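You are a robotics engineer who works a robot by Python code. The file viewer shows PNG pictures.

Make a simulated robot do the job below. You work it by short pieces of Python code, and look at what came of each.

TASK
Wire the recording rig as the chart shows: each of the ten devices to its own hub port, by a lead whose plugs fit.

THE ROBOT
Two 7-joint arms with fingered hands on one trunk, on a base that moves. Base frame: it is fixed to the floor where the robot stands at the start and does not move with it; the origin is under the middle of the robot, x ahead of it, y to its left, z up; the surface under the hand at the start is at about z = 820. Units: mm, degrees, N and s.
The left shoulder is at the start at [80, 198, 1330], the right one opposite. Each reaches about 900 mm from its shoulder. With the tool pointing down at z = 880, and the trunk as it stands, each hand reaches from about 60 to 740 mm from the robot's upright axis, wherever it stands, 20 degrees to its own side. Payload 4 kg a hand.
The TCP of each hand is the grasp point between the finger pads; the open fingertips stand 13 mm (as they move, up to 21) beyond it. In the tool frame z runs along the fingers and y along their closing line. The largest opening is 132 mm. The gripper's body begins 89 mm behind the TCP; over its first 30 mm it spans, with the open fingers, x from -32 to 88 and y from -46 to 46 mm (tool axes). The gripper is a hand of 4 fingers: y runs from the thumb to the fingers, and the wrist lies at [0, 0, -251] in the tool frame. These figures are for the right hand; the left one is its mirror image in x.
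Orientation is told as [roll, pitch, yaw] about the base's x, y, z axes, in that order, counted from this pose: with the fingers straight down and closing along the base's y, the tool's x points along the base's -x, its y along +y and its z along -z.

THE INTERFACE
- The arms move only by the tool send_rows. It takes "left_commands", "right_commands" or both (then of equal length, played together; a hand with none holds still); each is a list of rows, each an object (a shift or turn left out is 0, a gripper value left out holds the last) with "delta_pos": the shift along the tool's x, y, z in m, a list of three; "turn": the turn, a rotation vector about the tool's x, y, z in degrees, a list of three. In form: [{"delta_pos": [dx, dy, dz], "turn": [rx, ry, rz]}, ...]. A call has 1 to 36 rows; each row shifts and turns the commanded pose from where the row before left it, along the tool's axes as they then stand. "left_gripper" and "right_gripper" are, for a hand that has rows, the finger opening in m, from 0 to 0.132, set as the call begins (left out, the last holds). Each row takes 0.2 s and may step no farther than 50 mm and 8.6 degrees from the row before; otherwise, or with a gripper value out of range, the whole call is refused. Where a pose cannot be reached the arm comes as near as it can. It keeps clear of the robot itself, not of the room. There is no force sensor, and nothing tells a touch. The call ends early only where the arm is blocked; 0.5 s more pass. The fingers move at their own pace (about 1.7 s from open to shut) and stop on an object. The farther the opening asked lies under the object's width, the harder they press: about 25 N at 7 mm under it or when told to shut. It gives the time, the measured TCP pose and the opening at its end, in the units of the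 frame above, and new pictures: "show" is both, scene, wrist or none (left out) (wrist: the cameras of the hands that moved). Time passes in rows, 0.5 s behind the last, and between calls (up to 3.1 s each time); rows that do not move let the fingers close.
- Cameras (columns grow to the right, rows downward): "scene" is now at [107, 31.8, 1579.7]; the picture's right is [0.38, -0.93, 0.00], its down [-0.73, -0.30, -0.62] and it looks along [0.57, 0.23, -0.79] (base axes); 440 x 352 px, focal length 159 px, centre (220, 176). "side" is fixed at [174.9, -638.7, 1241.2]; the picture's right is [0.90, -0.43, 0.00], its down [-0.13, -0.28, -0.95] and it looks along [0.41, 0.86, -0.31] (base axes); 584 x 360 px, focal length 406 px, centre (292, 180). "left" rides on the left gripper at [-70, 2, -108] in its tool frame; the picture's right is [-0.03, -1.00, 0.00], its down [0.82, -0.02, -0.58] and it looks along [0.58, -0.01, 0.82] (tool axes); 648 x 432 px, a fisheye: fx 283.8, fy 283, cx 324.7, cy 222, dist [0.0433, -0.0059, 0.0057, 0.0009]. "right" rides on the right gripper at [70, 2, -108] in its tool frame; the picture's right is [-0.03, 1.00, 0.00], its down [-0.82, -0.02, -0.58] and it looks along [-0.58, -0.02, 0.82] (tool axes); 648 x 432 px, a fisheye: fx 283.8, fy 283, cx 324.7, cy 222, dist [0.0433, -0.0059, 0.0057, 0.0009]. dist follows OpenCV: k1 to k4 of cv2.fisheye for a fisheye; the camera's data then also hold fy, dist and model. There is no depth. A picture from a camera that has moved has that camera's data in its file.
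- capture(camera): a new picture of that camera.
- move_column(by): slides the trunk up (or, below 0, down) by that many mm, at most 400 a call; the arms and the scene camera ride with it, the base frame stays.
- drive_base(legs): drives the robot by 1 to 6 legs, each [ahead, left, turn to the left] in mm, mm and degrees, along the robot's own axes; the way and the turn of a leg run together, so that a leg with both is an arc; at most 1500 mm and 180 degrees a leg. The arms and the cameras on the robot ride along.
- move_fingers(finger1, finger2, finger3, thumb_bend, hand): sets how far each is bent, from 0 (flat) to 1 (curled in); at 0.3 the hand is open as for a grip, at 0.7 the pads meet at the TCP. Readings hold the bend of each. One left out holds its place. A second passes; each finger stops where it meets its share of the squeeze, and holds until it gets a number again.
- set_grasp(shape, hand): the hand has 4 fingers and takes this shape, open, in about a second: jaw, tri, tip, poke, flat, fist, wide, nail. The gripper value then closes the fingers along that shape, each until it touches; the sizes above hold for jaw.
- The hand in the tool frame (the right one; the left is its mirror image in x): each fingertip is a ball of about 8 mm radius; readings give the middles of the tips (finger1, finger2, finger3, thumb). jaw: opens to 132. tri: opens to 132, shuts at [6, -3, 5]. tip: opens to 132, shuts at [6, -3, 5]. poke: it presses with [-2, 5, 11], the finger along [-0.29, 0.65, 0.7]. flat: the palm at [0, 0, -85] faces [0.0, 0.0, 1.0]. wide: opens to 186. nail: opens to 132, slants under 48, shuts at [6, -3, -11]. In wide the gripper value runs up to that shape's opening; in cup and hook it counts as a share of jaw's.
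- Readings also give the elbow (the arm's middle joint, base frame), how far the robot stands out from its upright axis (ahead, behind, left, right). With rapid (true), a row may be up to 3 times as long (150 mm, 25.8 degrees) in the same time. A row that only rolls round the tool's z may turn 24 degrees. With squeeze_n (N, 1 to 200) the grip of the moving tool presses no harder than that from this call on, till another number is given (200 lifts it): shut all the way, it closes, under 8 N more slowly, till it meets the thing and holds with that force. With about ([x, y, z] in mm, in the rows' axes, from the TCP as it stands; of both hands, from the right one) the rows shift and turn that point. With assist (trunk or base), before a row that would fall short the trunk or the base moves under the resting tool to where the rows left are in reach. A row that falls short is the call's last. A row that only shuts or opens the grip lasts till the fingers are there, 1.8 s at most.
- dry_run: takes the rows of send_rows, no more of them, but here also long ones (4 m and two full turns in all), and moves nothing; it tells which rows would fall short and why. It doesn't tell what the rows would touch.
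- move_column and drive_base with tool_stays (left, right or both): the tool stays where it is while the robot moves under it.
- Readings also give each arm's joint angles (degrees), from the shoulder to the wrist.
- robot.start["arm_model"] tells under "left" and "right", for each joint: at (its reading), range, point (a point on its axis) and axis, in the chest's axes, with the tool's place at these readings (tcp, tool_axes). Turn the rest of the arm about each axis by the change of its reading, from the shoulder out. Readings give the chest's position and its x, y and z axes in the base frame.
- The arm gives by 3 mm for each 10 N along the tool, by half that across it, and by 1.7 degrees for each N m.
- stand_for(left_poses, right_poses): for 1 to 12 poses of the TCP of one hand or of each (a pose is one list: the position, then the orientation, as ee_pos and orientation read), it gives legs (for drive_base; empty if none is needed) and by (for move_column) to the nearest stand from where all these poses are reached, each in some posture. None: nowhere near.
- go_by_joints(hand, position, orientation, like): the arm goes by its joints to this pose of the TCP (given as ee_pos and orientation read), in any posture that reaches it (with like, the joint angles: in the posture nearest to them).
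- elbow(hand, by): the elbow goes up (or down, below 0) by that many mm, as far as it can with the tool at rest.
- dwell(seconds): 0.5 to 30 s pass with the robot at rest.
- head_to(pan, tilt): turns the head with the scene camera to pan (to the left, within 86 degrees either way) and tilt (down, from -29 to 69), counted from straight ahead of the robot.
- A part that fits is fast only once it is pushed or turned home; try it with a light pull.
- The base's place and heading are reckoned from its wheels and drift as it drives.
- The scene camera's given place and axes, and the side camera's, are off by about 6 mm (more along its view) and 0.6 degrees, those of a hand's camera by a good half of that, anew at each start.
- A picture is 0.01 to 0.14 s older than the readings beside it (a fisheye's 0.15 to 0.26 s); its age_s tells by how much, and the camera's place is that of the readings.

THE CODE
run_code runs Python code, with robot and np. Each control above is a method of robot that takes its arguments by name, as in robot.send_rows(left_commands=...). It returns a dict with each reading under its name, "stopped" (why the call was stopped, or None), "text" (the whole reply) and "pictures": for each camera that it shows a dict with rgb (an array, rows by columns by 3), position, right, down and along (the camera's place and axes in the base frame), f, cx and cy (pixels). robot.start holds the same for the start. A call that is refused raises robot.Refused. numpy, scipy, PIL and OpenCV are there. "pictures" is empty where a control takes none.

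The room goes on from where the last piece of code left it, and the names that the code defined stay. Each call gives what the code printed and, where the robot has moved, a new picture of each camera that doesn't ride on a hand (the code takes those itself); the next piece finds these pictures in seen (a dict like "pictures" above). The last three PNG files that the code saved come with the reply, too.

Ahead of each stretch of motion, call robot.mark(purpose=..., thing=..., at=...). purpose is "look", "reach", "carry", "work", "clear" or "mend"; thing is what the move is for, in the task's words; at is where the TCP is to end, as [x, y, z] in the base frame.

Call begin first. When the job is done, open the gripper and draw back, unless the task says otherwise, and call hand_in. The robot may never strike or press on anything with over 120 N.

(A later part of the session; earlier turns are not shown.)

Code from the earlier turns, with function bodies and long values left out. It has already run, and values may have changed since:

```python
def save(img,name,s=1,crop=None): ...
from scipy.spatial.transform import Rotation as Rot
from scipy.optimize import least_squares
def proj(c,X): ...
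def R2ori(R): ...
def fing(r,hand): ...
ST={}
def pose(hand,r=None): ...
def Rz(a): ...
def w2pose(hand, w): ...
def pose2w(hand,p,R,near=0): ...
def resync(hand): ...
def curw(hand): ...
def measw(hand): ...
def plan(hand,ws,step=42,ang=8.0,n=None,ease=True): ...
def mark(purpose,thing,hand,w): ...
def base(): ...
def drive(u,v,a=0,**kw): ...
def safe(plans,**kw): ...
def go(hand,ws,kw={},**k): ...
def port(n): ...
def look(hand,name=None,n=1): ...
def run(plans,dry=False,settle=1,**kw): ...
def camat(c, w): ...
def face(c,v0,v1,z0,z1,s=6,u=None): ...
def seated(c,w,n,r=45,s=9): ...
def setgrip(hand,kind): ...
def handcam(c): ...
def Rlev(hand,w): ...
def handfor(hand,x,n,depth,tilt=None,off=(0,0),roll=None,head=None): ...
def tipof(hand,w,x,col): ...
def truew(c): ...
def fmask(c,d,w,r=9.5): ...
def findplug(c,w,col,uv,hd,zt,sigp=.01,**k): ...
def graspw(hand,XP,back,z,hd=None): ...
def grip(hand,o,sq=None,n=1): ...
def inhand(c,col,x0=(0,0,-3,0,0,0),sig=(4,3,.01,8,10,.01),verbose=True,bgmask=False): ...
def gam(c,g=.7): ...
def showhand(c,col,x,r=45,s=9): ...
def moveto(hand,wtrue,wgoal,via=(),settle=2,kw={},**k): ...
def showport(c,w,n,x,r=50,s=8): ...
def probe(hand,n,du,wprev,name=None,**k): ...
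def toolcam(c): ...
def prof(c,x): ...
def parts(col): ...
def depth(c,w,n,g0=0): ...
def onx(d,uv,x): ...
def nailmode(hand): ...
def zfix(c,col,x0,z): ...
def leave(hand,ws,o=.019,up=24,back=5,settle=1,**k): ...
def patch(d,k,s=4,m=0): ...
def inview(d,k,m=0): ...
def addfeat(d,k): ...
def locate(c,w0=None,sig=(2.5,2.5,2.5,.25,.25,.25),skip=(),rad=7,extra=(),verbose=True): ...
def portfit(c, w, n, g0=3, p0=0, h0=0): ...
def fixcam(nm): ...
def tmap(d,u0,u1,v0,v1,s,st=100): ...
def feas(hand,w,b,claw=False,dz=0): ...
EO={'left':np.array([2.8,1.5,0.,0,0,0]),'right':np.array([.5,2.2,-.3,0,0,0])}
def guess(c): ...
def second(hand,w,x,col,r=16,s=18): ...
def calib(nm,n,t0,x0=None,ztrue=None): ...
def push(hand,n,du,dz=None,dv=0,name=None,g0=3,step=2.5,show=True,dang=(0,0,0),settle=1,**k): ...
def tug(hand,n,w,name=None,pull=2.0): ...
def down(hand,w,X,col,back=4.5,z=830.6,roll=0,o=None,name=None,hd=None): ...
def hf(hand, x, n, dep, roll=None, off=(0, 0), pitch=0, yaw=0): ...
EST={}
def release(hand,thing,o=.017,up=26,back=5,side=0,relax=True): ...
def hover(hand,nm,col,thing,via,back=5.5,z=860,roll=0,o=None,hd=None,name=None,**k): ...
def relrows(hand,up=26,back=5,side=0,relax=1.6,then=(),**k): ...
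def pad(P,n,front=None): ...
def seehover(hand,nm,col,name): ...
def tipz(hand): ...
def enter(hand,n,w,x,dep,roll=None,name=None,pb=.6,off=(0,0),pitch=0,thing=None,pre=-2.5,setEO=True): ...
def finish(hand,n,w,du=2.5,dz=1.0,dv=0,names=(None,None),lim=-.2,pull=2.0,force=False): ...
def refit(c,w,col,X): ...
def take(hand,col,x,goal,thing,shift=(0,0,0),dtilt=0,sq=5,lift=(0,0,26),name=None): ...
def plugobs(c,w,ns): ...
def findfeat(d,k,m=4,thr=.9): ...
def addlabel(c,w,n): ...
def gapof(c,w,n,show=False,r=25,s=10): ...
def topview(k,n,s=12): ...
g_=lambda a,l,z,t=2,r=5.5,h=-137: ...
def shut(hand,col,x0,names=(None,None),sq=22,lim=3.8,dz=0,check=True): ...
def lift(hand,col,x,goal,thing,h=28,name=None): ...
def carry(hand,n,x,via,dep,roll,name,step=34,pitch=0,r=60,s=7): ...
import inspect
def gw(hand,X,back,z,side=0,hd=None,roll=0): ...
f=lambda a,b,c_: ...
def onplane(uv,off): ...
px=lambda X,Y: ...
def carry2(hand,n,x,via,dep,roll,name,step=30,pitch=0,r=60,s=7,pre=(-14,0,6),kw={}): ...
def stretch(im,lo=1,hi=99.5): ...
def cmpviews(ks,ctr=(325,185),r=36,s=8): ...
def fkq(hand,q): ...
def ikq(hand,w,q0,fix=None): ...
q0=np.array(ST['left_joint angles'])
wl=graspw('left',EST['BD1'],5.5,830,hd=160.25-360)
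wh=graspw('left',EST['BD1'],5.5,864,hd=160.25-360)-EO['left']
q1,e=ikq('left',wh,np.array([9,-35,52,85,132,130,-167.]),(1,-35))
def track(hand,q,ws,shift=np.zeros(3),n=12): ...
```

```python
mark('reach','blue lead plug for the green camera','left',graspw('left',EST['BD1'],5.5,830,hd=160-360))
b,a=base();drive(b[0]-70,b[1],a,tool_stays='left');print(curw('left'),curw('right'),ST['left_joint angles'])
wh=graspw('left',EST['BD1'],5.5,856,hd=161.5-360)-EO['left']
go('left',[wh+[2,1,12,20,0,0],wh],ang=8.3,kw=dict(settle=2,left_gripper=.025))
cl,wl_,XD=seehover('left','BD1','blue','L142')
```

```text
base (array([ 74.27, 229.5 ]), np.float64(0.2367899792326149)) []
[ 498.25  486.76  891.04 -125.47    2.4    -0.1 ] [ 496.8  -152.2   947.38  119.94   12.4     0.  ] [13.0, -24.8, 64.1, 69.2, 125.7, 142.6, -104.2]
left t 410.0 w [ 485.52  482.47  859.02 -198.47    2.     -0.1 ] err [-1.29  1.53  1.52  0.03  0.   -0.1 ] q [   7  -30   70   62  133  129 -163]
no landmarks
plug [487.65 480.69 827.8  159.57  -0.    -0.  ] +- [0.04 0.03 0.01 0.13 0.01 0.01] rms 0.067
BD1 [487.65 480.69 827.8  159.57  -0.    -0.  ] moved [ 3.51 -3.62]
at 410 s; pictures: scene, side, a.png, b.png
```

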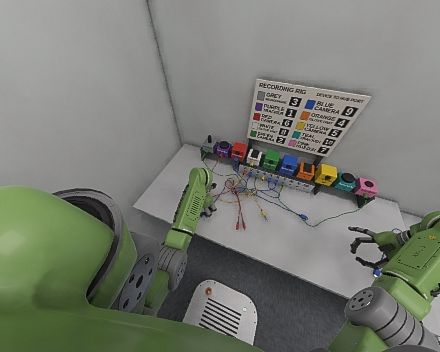

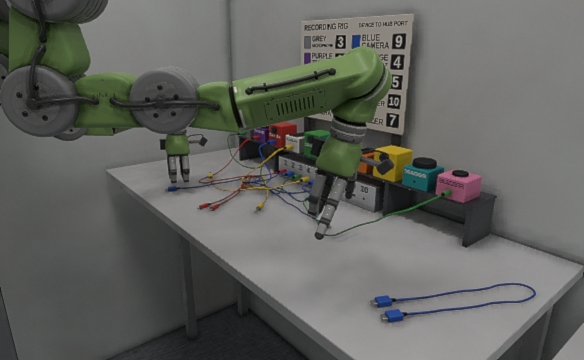

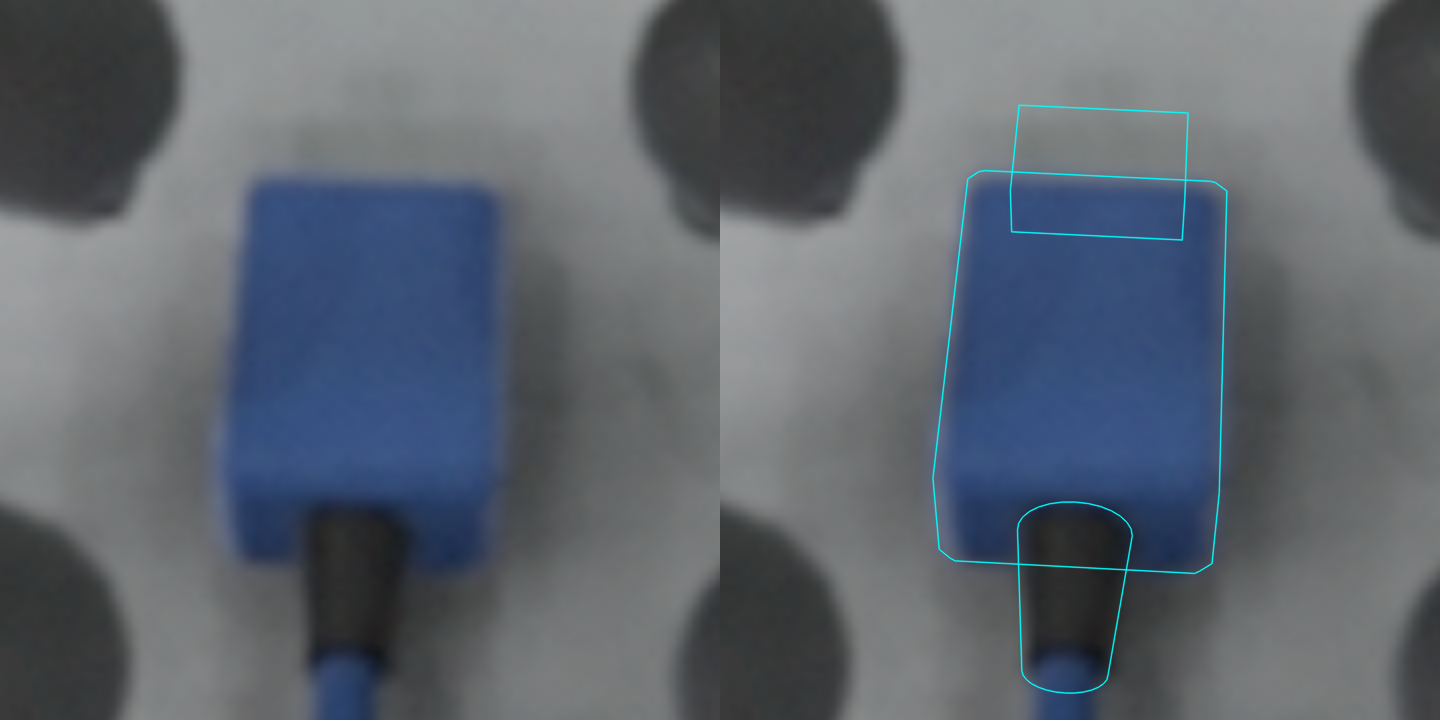

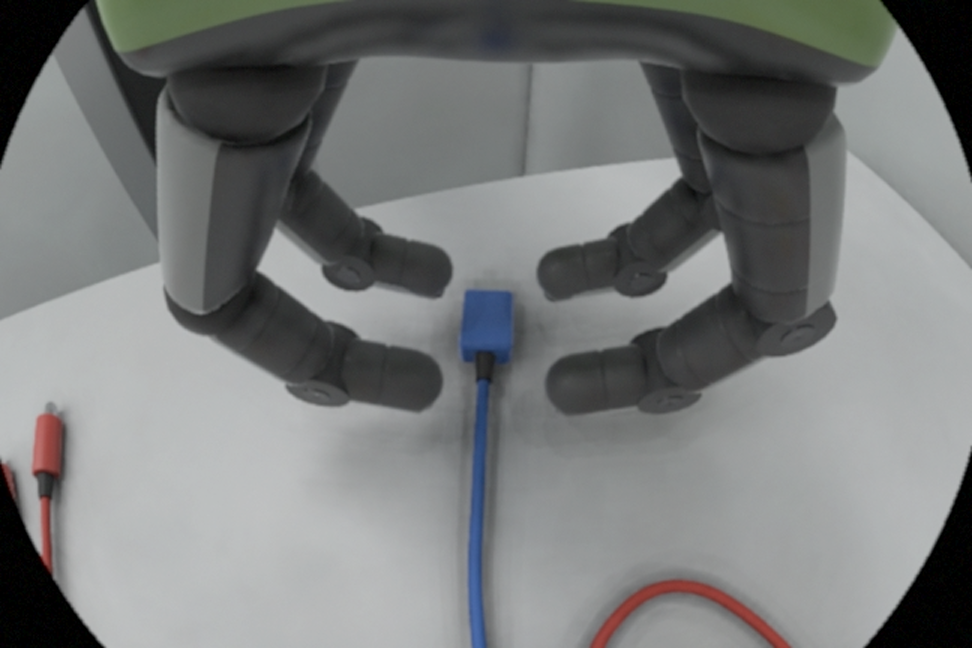

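```python
XD=findplug(cl,wl_,'blue',XD[:2]*0+proj(camat(cl,wl_),XD[:3])[0],XD[3],818.5);print(XD,wl_,measw('left'))
XD2=refit(cl,wl_,'blue',XD)
wg=graspw('left',XD,6.0,828.2,hd=XD[3]-360+.5);wg[4]=2
moveto('left',wl_,wg,via=[wg+[0,0,12,0,0,0]],step=12,settle=2)
cl=look('left','L143');x=inhand(cl,'blue',[6,0,-4.5,-.5,0,0],sig=(4,3,3,8,.01,3));tipz('left');print(x)
save(showhand(cl,'blue',x,60,6),'a.png')
```

```text
plug [484.82 481.57 823.5  159.6    0.     0.  ] +- [0.04 0.03 0.01 0.14 0.01 0.01] rms 0.054
[484.82 481.57 823.5  159.6    0.     0.  ] [ 488.93  482.58  856.46 -198.53    1.98   -0.  ] [ 485.52  482.47  859.02 -198.47    2.     -0.1 ]
plug [485.45 481.37 824.45 159.58   0.     0.  ] +- [0.17 0.06 0.25 0.14 0.01 0.01] rms 0.05
left t 411.3 w [ 487.19  477.1   830.38 -199.96    2.2     0.  ] err [-1.15 -0.74  1.14 -0.09  0.18 -0.  ] q [   6  -28   65   61  136  123 -160]
inhand [ 7.11 -1.56 -5.33 -0.12  0.    1.  ] gap 25.3 tips y 180.6 ctr y 177.3 cord -1 rms 0.048
tip z [828.0, 831.0, 830.7, 829.3]
[ 7.11 -1.56 -5.33 -0.12  0.    1.  ]
at 411 s; pictures: scene, side, a.png
```

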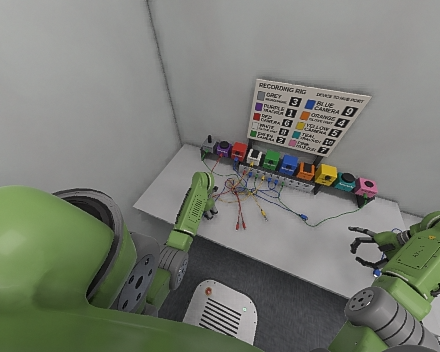

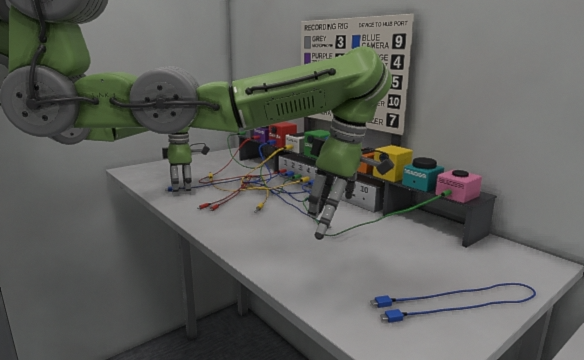

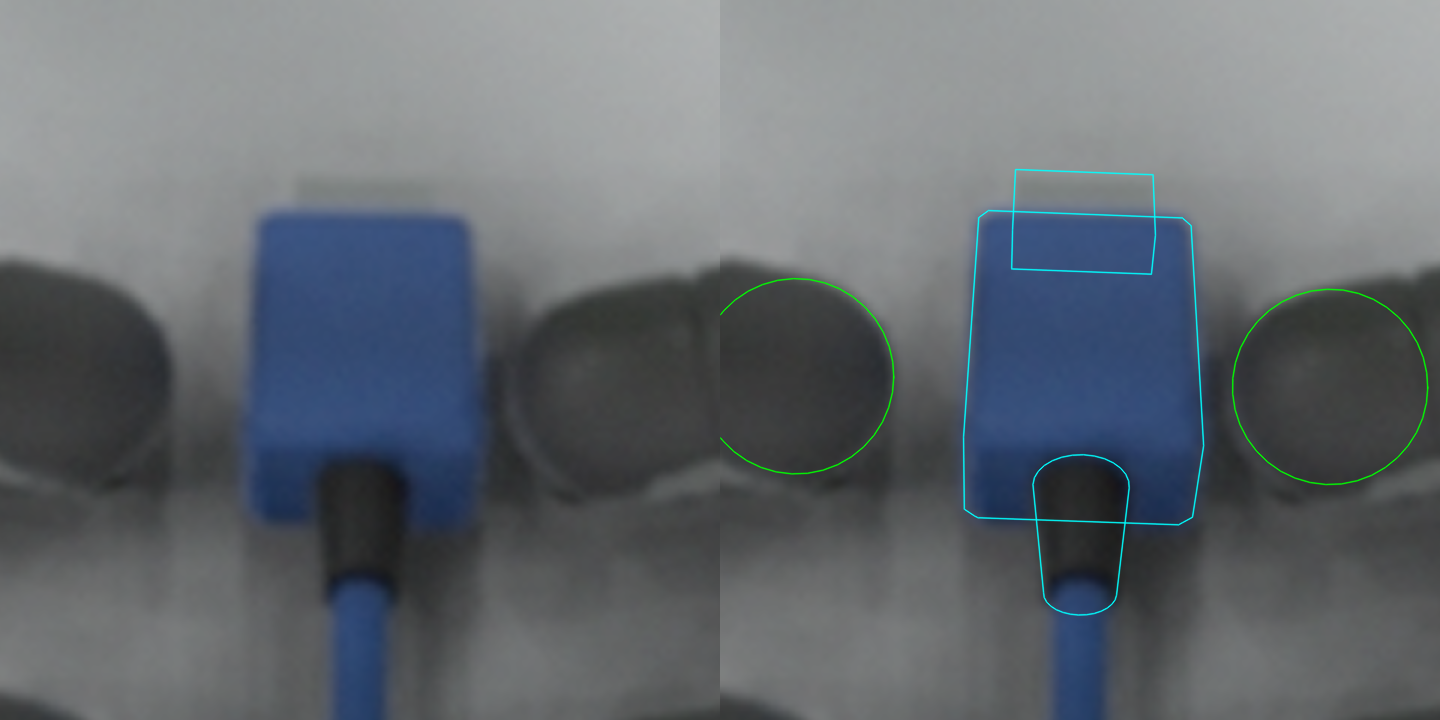

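```python
w0=curw('left');Rh=Rz(w0[3])
safe({'left':np.array([f(.3,-1.3,-1.5)])},settle=0)
safe({'left':np.array([curw('left')])},settle=1,squeeze_n=16,left_gripper=0);fing(ST,'left');tipz('left')
cl=look('left','L144');x=inhand(cl,'blue',[6.8,-.3,-4,0,0,0],sig=(4,3,3,8,1.5,3));print(x)
save(showhand(cl,'blue',x,60,6),'a.png');save(gam(cl)['rgb'],'b.png',1.5)
```

```text
left t 411.8 w [ 486.69  478.03  830.68 -199.97    2.2    -0.1 ] err [-1.81 -1.14  2.94 -0.09  0.18 -0.1 ] q [   7  -28   64   61  136  123 -160]
left t 412.7 w [ 486.81  478.1   830.78 -199.97    2.2    -0.1 ] err [-1.69 -1.06  3.04 -0.09  0.18 -0.1 ] q [   7  -28   64   61  136  123 -160]
left nail 11.1 [0.73, 0.71, 0.71, 0.58] [[-17.5, 11.8, -11.0], [18.2, 16.0, -10.0], [18.3, -16.0, -10.5], [-18.6, -12.5, -10.8]] None
tip z [829.4, 829.8, 830.3, 829.2]
inhand [ 6.28  0.09 -3.39 -0.27  0.03 -0.63] gap 18.5 tips y 178.1 ctr y 175.6 cord 0 rms 0.045
[ 6.28  0.09 -3.39 -0.27  0.03 -0.63]
at 413 s; pictures: scene, side, a.png, b.png
```

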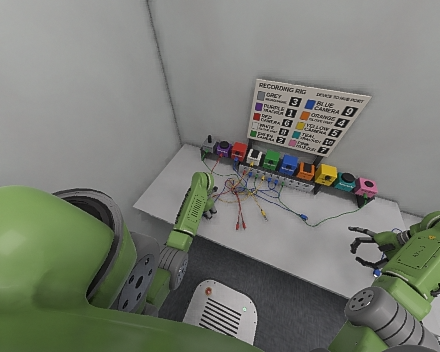

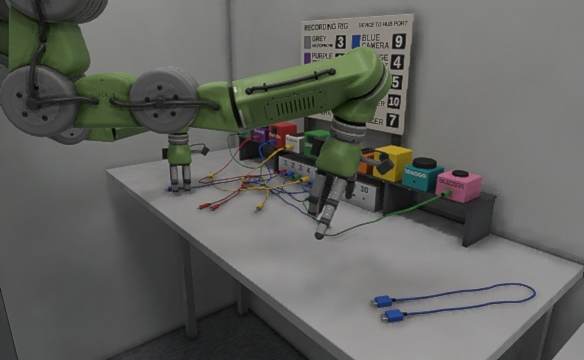

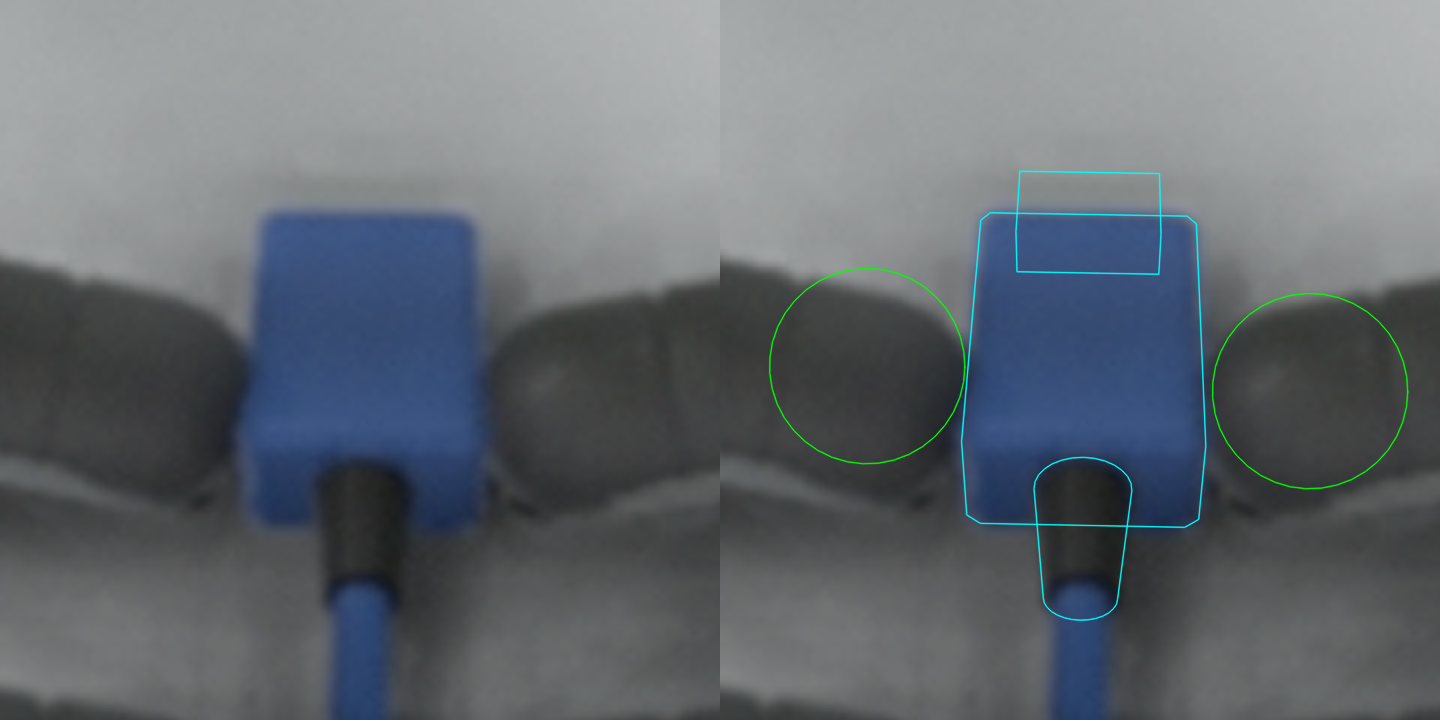

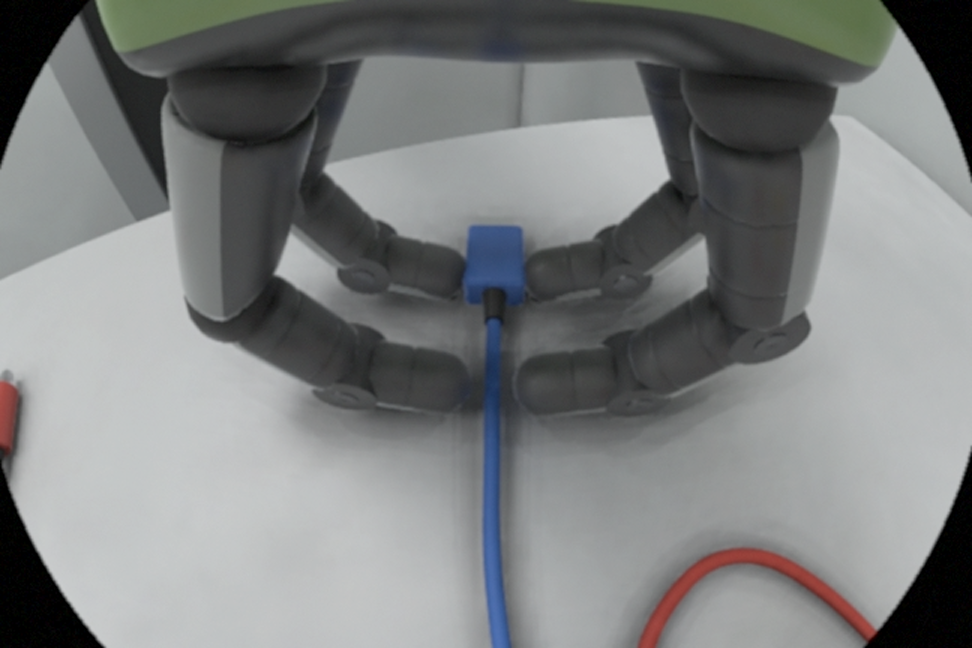

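```python
cl,x=lift('left','blue',x,'green','blue lead plug to the green camera',h=30,name='L145');print(x)
save(gam(cl)['rgb'],'b.png',1.5)
```

```text
left t 414.3 w [ 488.79  479.06  859.38 -199.97    2.2    -0.1 ] err [ 0.3  -0.1   1.64 -0.09  0.18 -0.1 ] q [   7  -30   70   61  133  129 -163]
inhand [ 6.42  0.09 -2.18 -0.13  1.61  0.15] gap 15.7 tips y 175.1 ctr y 173.6 cord -1 rms 0.045
left nail 3.5 [0.75, 0.72, 0.72, 0.61] [[-17.8, 4.5, -10.2], [18.5, 13.3, -11.0], [17.6, -14.6, -11.3], [-18.6, -9.3, -9.9]] None
[ 6.42  0.09 -2.18 -0.13  1.61  0.15]
at 414 s; pictures: scene, side, a.png, b.png
```

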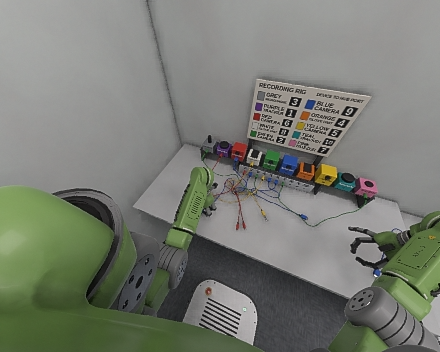

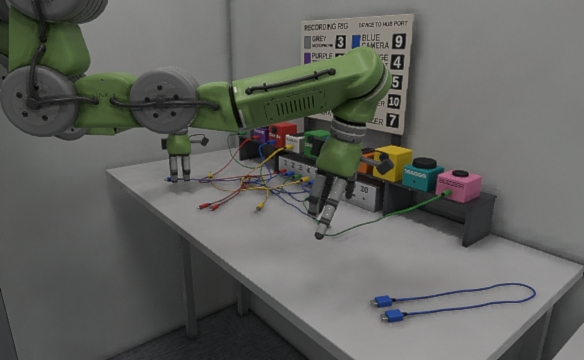

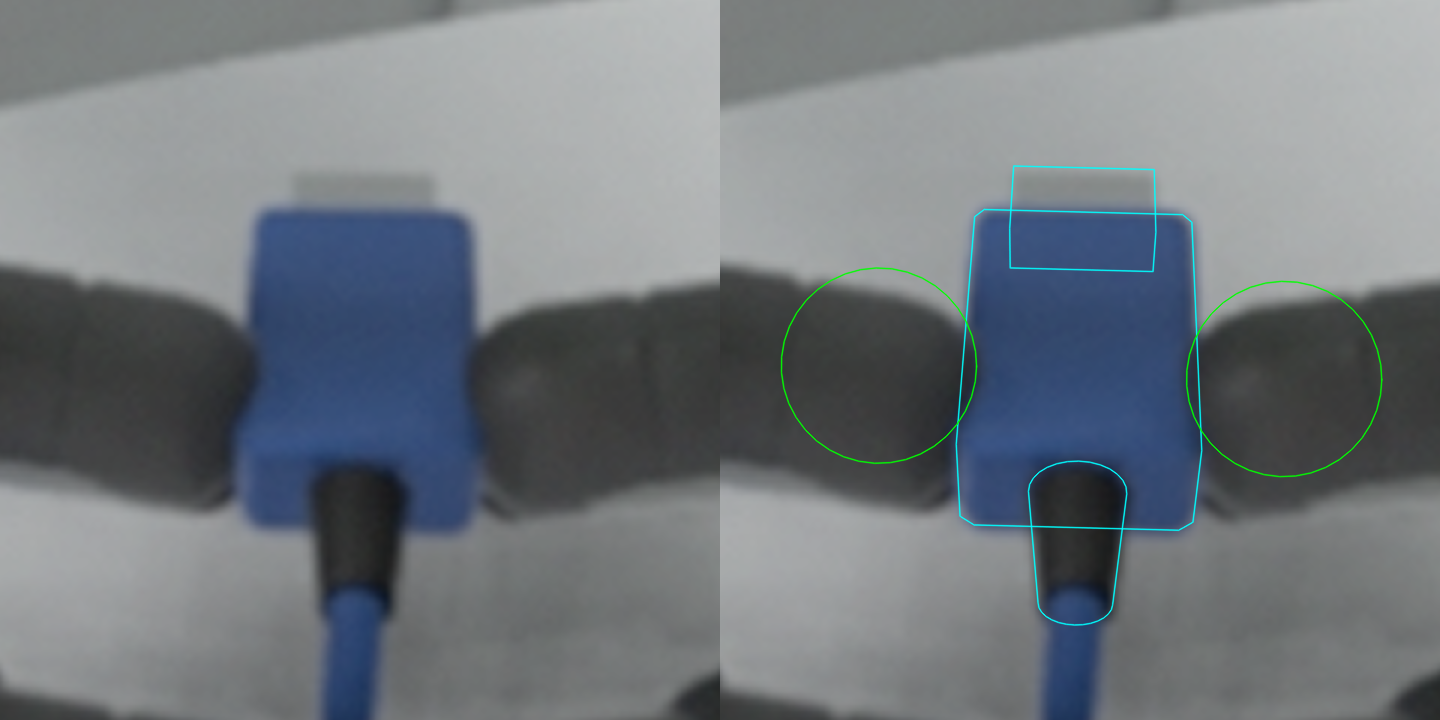

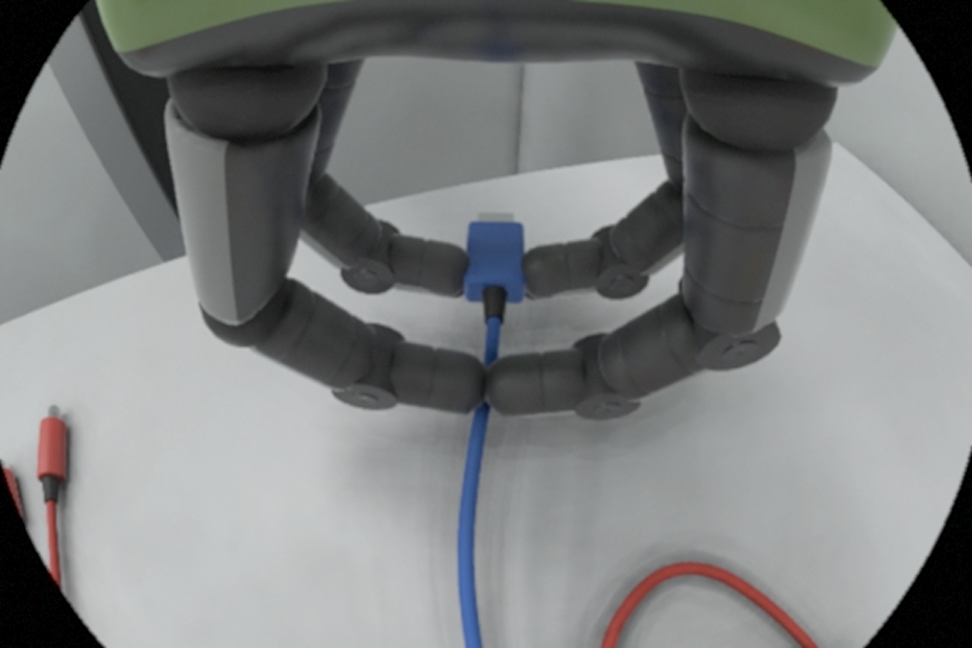

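```python
go('left',[[515,458,893,-165,2,0],[556,402,932,-85,2,0],[582,368,946,-14,1,0]],ang=8.2,kw=dict(settle=0,left_gripper=0,squeeze_n=200))
cl=look('left','L146');x1=inhand(cl,'blue',x,sig=(4,3,2,8,5,3));fing(ST,'left')
save(gam(cl)['rgb'],'b.png',1.5)
if abs(x1[0]-x[0])<3 and abs(x1[2]-x[2])<2.5:
    drive(185,100,0);print(curw('left'),curw('right'))
    cl=look('left','L147');w=locate(cl,guess(cl),sig=(8,8,3,1,.3,.3),rad=12);x=inhand(cl,'blue',x1,sig=(4,3,2,8,5,3));print(w-curw('left'))
    save(gam(cl)['rgb'],'c.png',2)
```

```text
left t 419.6 w [581.23 367.94 945.61 -13.57   1.    -0.2 ] err [-0.77 -0.06 -0.39  0.43  0.   -0.2 ] q [ -8  -8  52  76 105 165   8]
inhand [ 7.72  0.06 -3.14  0.49  3.52 -1.83] gap 15.7 tips y 174.4 ctr y 173.1 cord 2 rms 0.088
left nail 2.5 [0.76, 0.72, 0.72, 0.61] [[-18.1, 4.8, -11.0], [18.5, 13.3, -11.0], [17.6, -14.6, -11.3], [-18.7, -7.5, -10.0]] None
base (array([192.51,  99.08]), np.float64(0.5367899792326138)) []
[694.98 237.29 946.21 -13.96   1.     0.1 ] [ 610.28 -282.87  947.71  119.82   12.5    -0.1 ]
loc [698.   240.23 946.25 -14.28   1.07  -0.21] +- [0.19 0.19 0.48] vs read [0.22 1.27 1.6 ] teal:0.1 blue:0.1 green:0.1 d4:0.0 d6:0.0 d7:0.1 tredL:0.0 tredR:0.1
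inhand [ 7.01  0.02 -2.43 -0.13  3.66  0.06] gap 15.7 tips y 174.5 ctr y 173.1 cord -0 rms 0.047
[ 3.02  2.94  0.04 -0.32  0.07 -0.31]
at 422 s; pictures: scene, side, b.png, c.png
```

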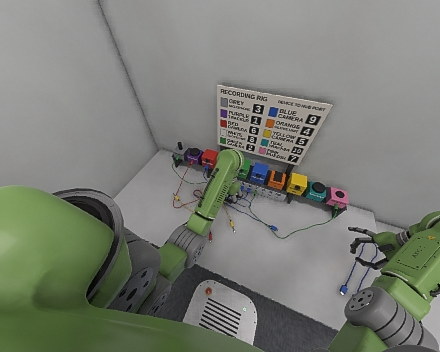

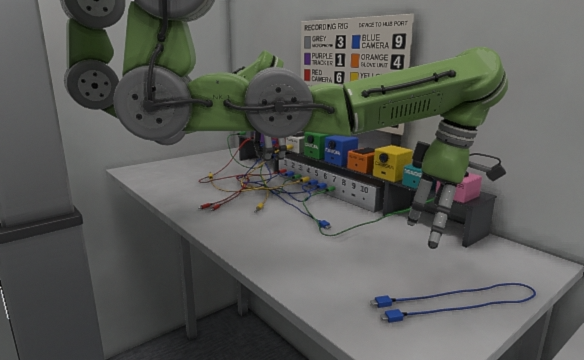

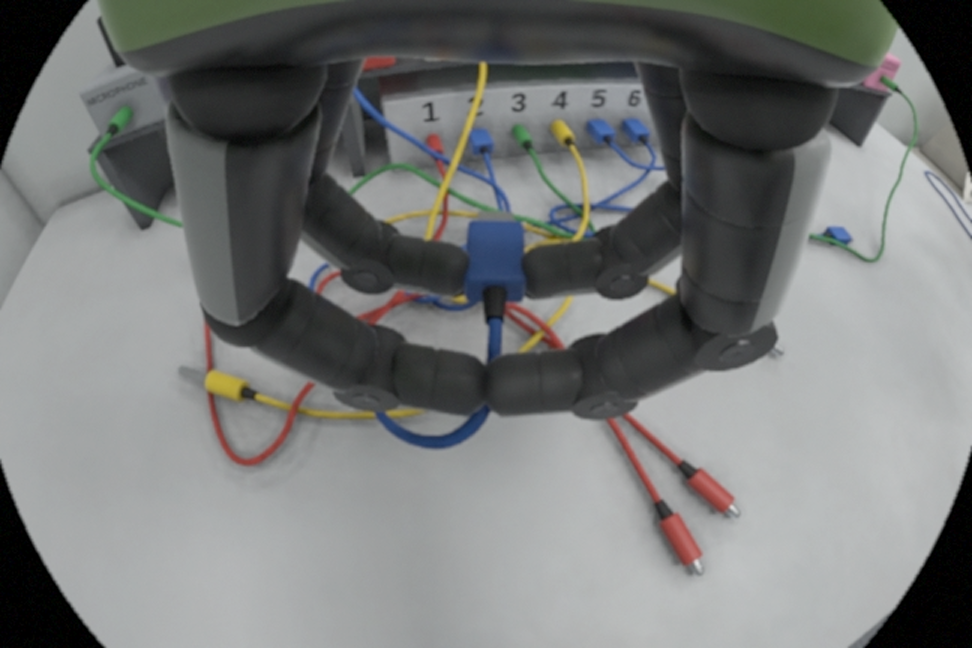

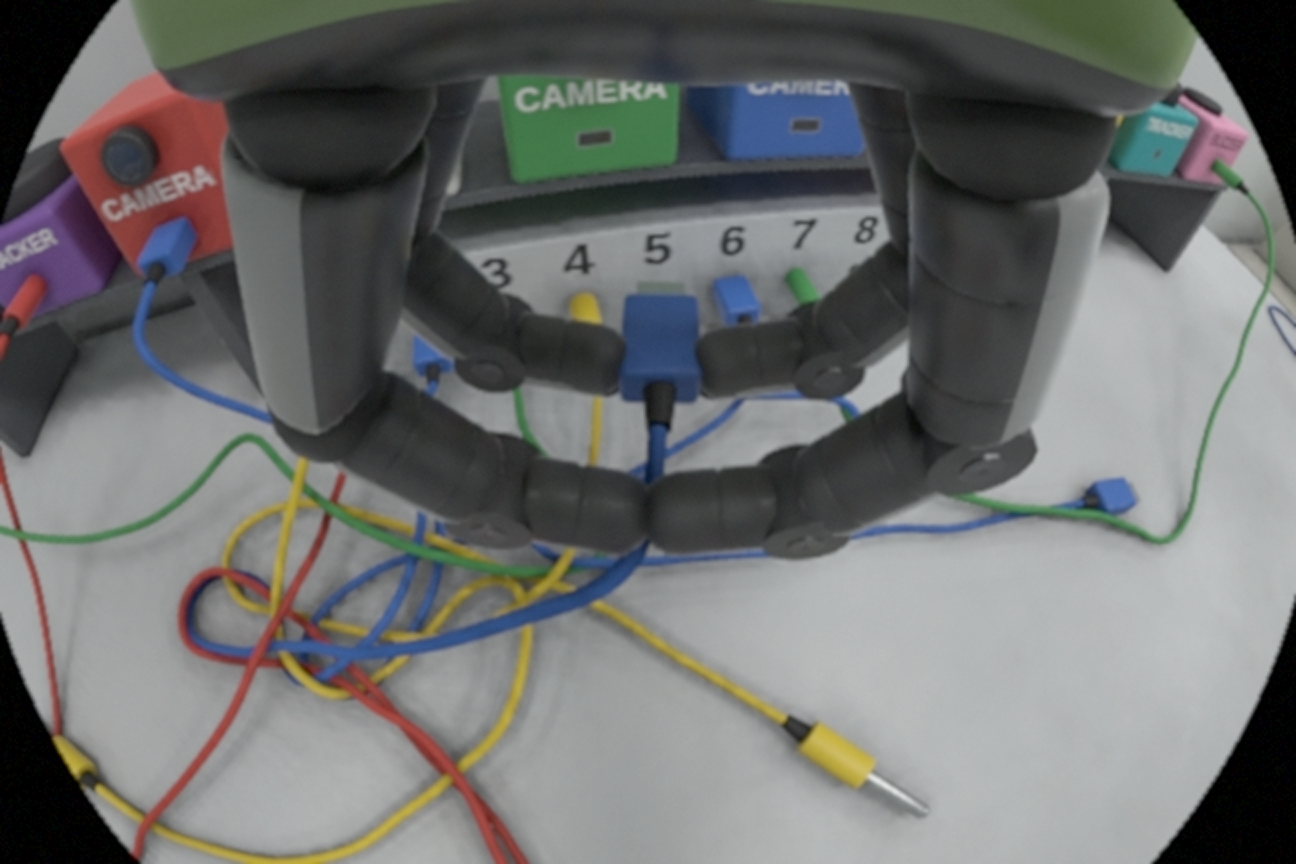

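```python
EO['left'][:3]=[3.2,2.6,-.6]
cl,w,x=carry2('left','green',x,[],-11,0,'L148',step=28,pre=(-16,0,1.5));addlabel(cl,w,'green');print(w-curw('left'))
```

```text
goal [789.88 234.78 941.89   0.13  -1.66   0.  ] (np.float64(531.3575705503986), np.float64(-7.017888606024558), np.float64(56.14806390707828))
left t 423.8 w [786.4  231.38 941.33   0.34  -1.5   -0.1 ] err [-0.27 -0.8  -1.16  0.21  0.16 -0.1 ] q [ -8  18  35  59 119 150  36]
left nail 2.5 [0.76, 0.72, 0.72, 0.61] [[-18.1, 4.8, -11.0], [18.5, 13.3, -11.0], [17.6, -14.6, -11.3], [-18.7, -7.5, -10.0]] None
loc [790.48 234.67 940.28   0.1   -1.68  -0.16] +- [0.11 0.12 0.14] vs read [ 0.58 -0.07 -0.82] h10:0.2 orange:0.1 green:0.2 d9:0.2 tredL:0.1 tredR:0.2
inhand [ 6.25  0.04 -1.98  0.08  2.03  0.7 ] gap 15.9 tips y 175.1 ctr y 173.5 cord 2 rms 0.047
tip [-11.13  -0.03  -1.71]
[ 3.81  2.49 -2.21 -0.03 -0.02 -0.16]
at 424 s; pictures: scene, side, a.png, b.png
```

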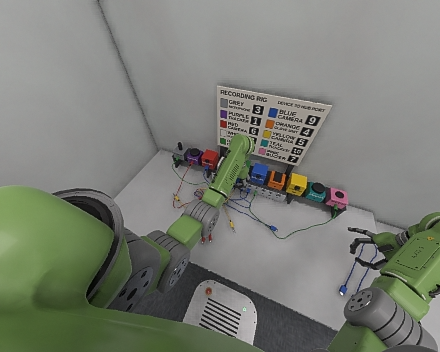

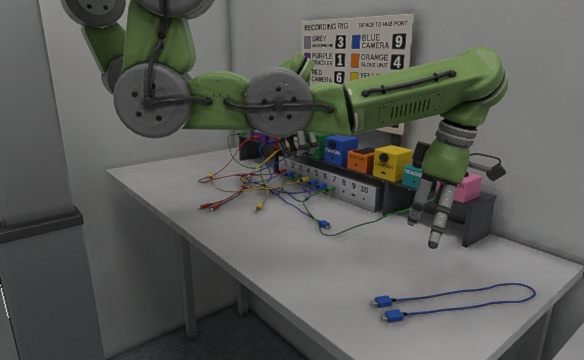

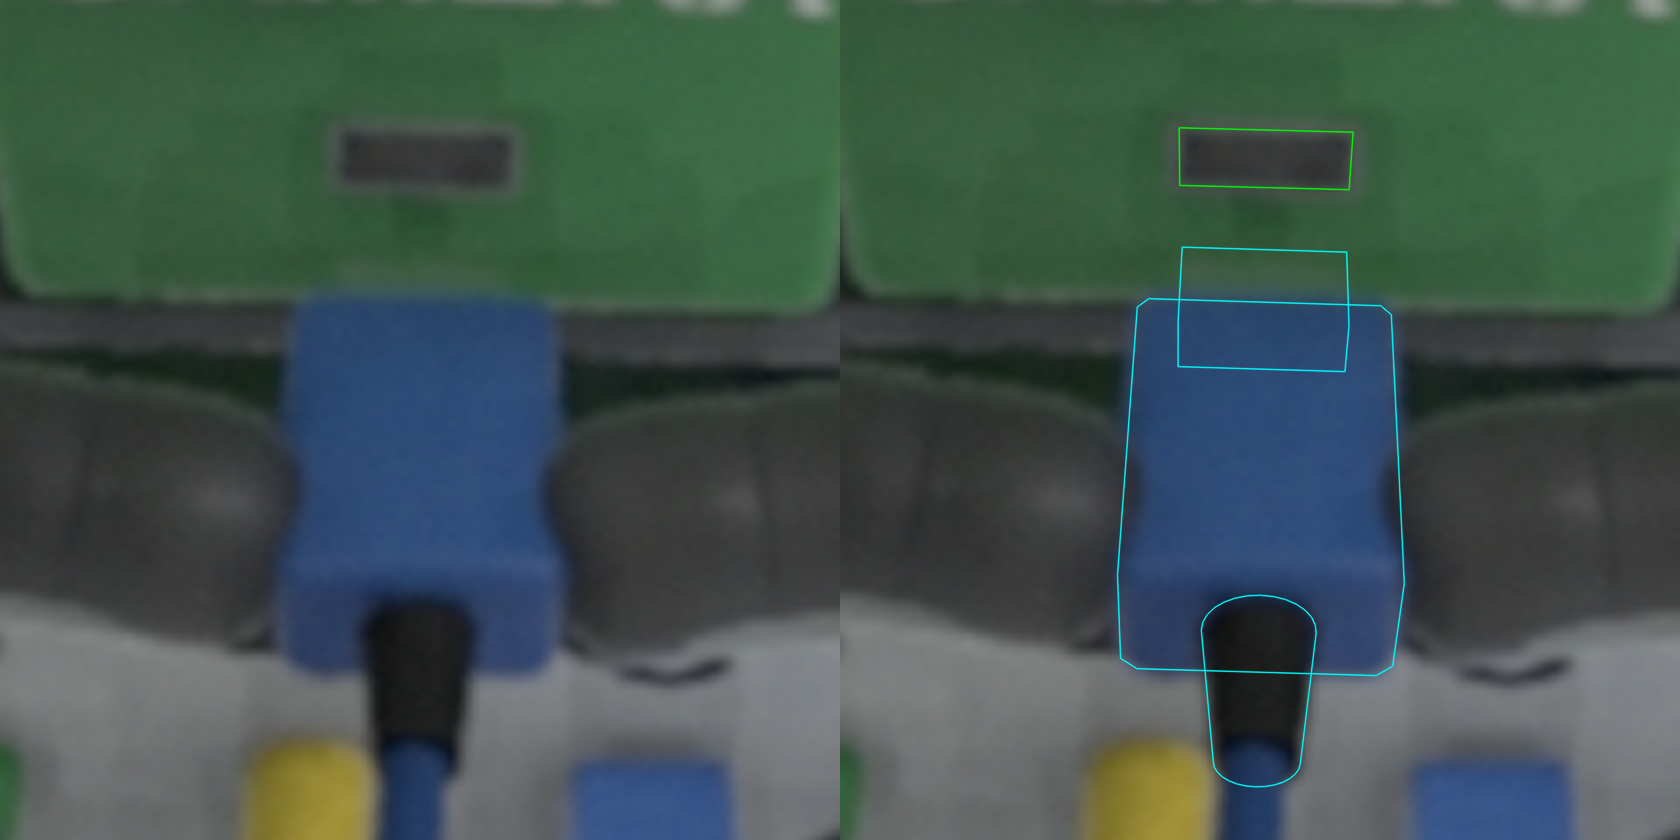

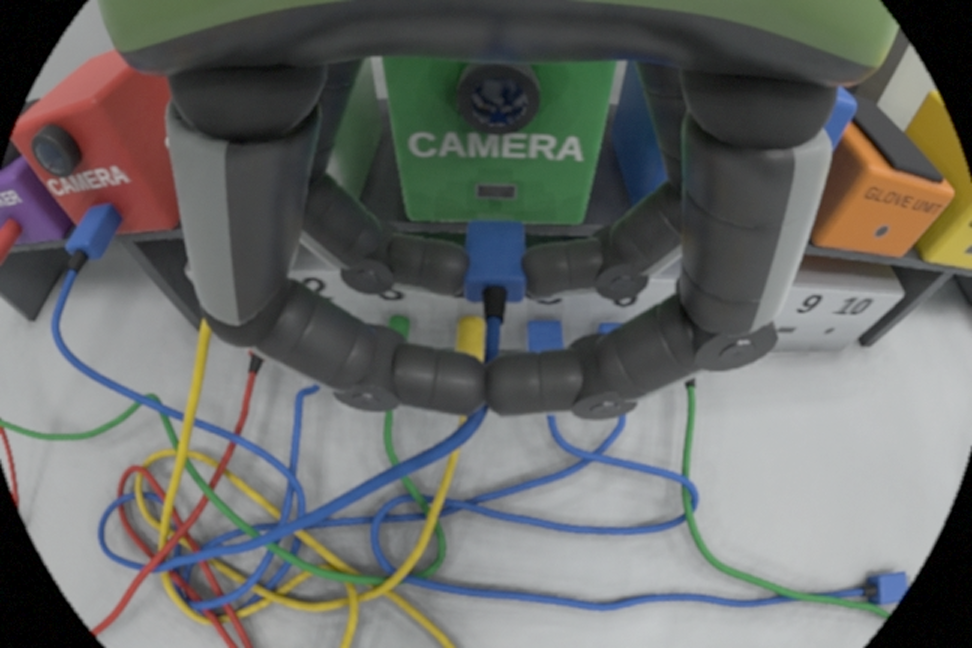

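```python
xa=np.array([6.5,.04,-2.15,0,2.6,.4])
cl,w,X,x2=enter('left','green',w,xa,4.0,roll=-.3,name='L149',thing='blue lead plug into the green camera')
```

```text
EO [ 3.81  2.49 -2.21]
left t 425.4 w [798.64 233.13 943.24   0.04  -0.2   -0.3 ] err [-2.85  0.84 -0.36  0.01 -0.22 -0.16] q [ -7  21  32  59 122 146  39]
green gap 5.4 off [0.68 0.12] yaw,pitch,roll [-0.1  4.  -0.4]
w [801.99 235.69 942.48  -0.25  -0.15  -0.45] goal [805.3  234.79 941.39  -0.     0.    -0.3 ] give [-3.31  0.9   1.1 ]
inhand [ 6.7  -0.04 -2.52  0.33  3.92  0.66] gap 15.8 tips y 174.6 ctr y 173.7 cord 0 rms 0.057
tip [0.87 0.82 1.35]
at 425 s; pictures: scene, side, a.png
```

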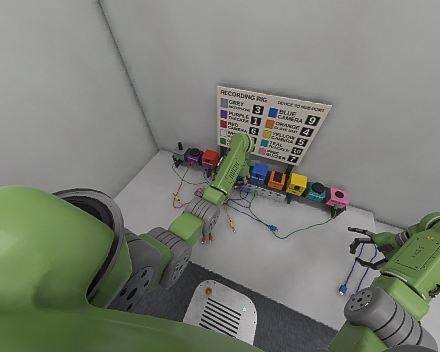

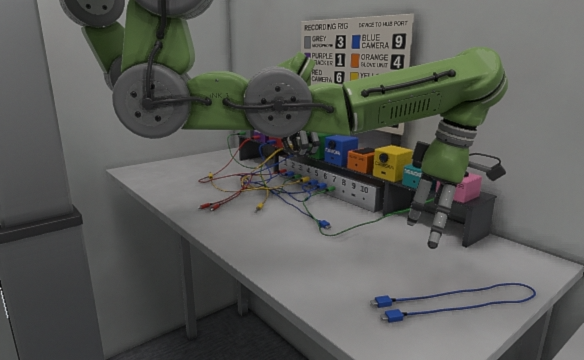

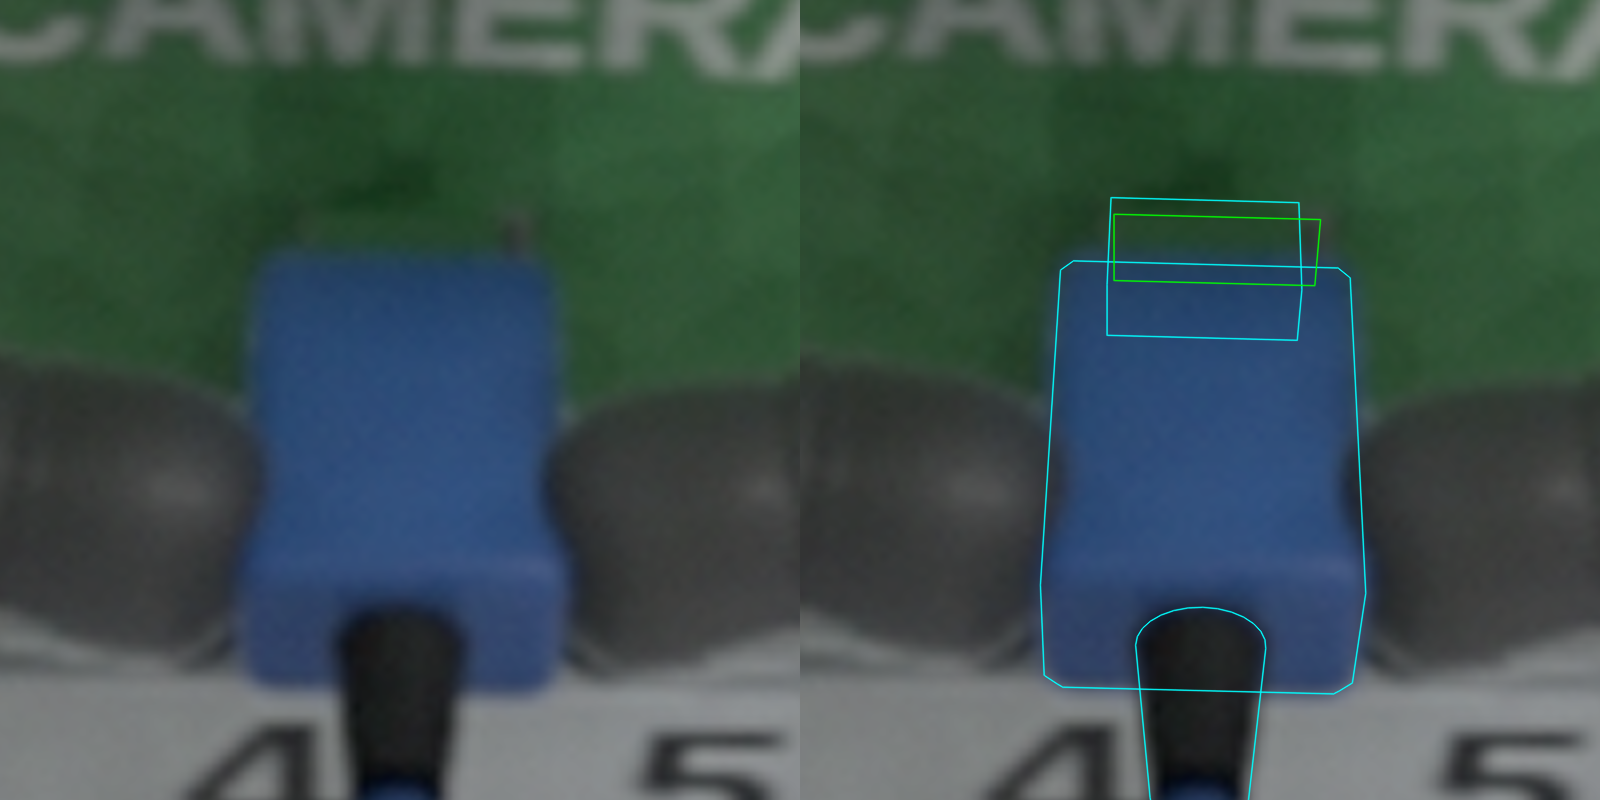

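```python
w0=curw('left');w_=w.copy()
safe({'left':w0+np.array([[-3,-.5,-.8,0,0,0],[-3.2,-.9,-1.6,0,-.5,0],[-1.5,-.9,-1.6,0,-.8,0],[.8,-.9,-1.5,0,-.8,0]])},settle=1)
cl=look('left','L150');w=locate(cl,guess(cl),skip=['green']);X=portfit(cl,w,'green',4);print('moved',(w-w_)[:3],'give',(w-curw('left')-EO['left'])[:3])
x2=inhand(cl,'blue',x2,sig=(4,3,3,8,8,5));print('tip',tipof('left',w,x2,'blue')-port('green'));save(showport(cl,w,'green',x2),'a.png')
```

```text
left t 426.5 w [801.71 231.94 941.41   0.14  -0.6   -0.4 ] err [-0.58  0.54 -0.68  0.11  0.18 -0.26] q [ -7  22  32  58 122 146  39]
loc [802.87 235.04 941.51  -0.24  -0.6   -0.57] +- [0.1 0.1 0.1] vs read [-2.93  0.98  1.87] h9:0.1 h10:0.1 orange:0.2 tgreenL:0.1 tgreenR:0.1 d9:0.2 tredL:0.0 tredR:0.2
green gap 7.7 off [ 0.2  -0.04] yaw,pitch,roll [-0.3 -1.9 -1.1]
moved [ 0.87 -0.65 -0.98] give [-3.23  1.15  1.62]
inhand [ 6.95  0.12 -3.26  0.11  1.7  -0.07] gap 15.6 tips y 174.7 ctr y 174.4 cord 1 rms 0.057
tip [ 1.94  0.23 -1.41]
at 427 s; pictures: scene, side, a.png
```

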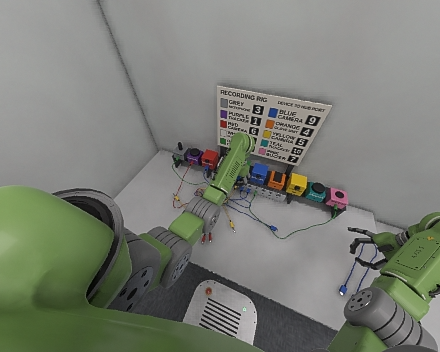

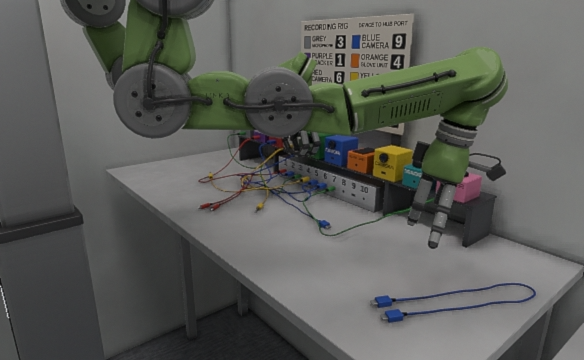

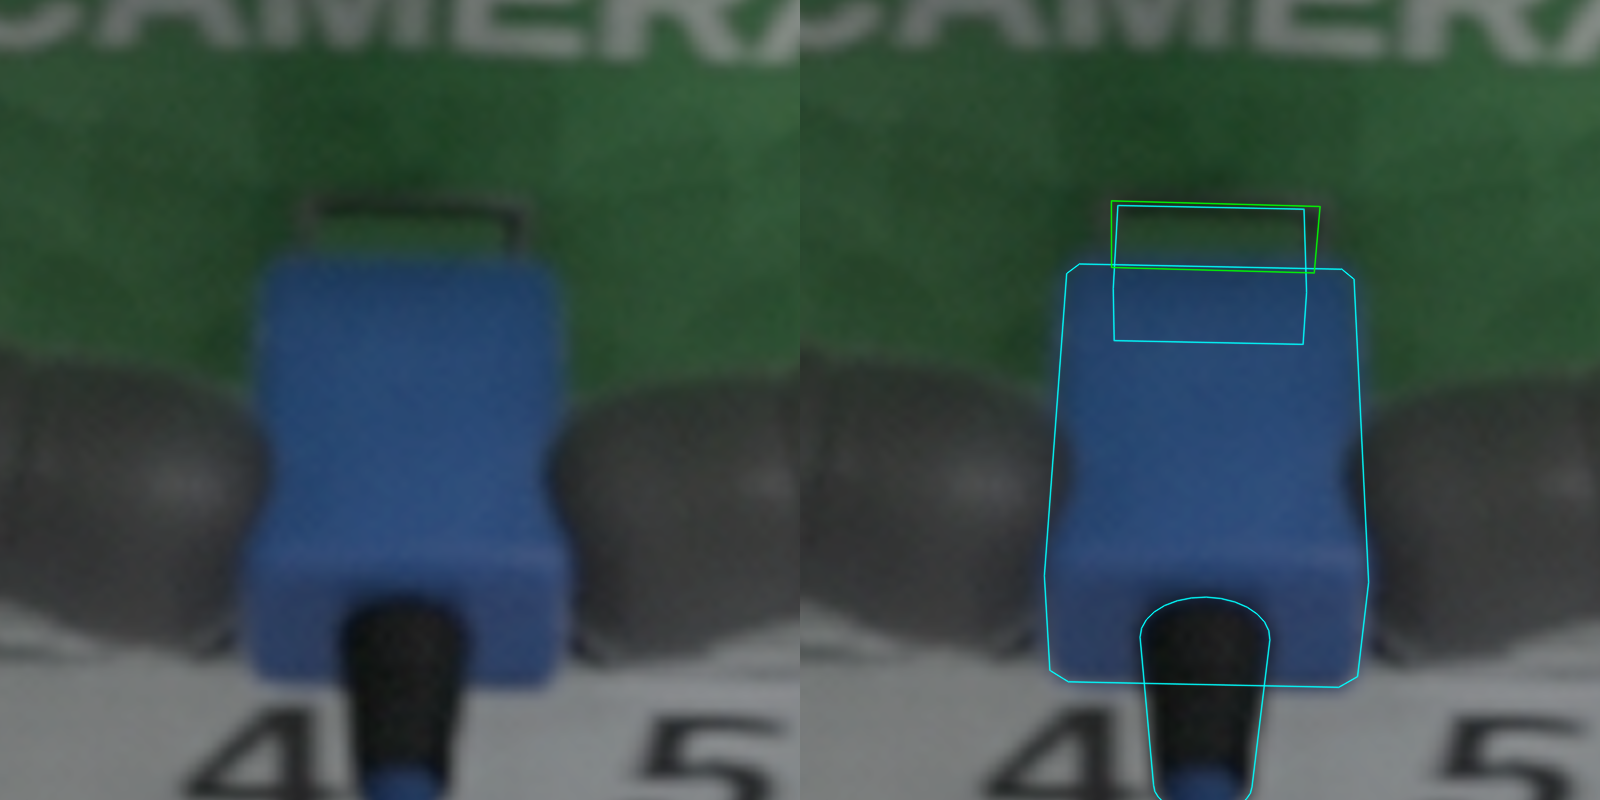

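```python
w0=curw('left');w_=w.copy()
safe({'left':w0+np.array([[-3.6,0,.2,0,0,0],[-4.2,-.2,.7,0,0,0]])},settle=1)
cl=look('left','L151');w=locate(cl,guess(cl),skip=['green']);print('moved',(w-w_)[:3],'e',(w-curw('left'))[:3])
x2=inhand(cl,'blue',x2,sig=(4,3,3,8,8,5));print('tip',tipof('left',w,x2,'blue')-port('green'));save(showport(cl,w,'green',x2),'a.png')
save(cmpviews(['L149','L150','L151'],ctr=(330,165),r=32,s=9),'b.png')
```

```text
left t 427.4 w [797.13 233.33 943.18   0.04  -0.7   -0.4 ] err [-0.96  2.14  0.39  0.01  0.08 -0.26] q [ -7  20  33  58 121 147  38]
loc [802.06 235.29 942.27  -0.29  -0.69  -0.53] +- [0.1  0.11 0.1 ] vs read [0.6  1.16 1.48] h9:0.1 h10:0.2 orange:0.2 d9:0.2 tredL:0.0 tredR:0.2 tgreenL:0.1 tgreenR:0.1
moved [-0.8   0.25  0.77] e [ 3.97  4.1  -0.52]
inhand [ 6.69  0.19 -3.01  0.03 -1.01 -0.51] gap 15.5 tips y 174.8 ctr y 174.4 cord 9 rms 0.052
tip [ 0.84  0.5  -1.41]
at 427 s; pictures: scene, side, a.png, b.png
```

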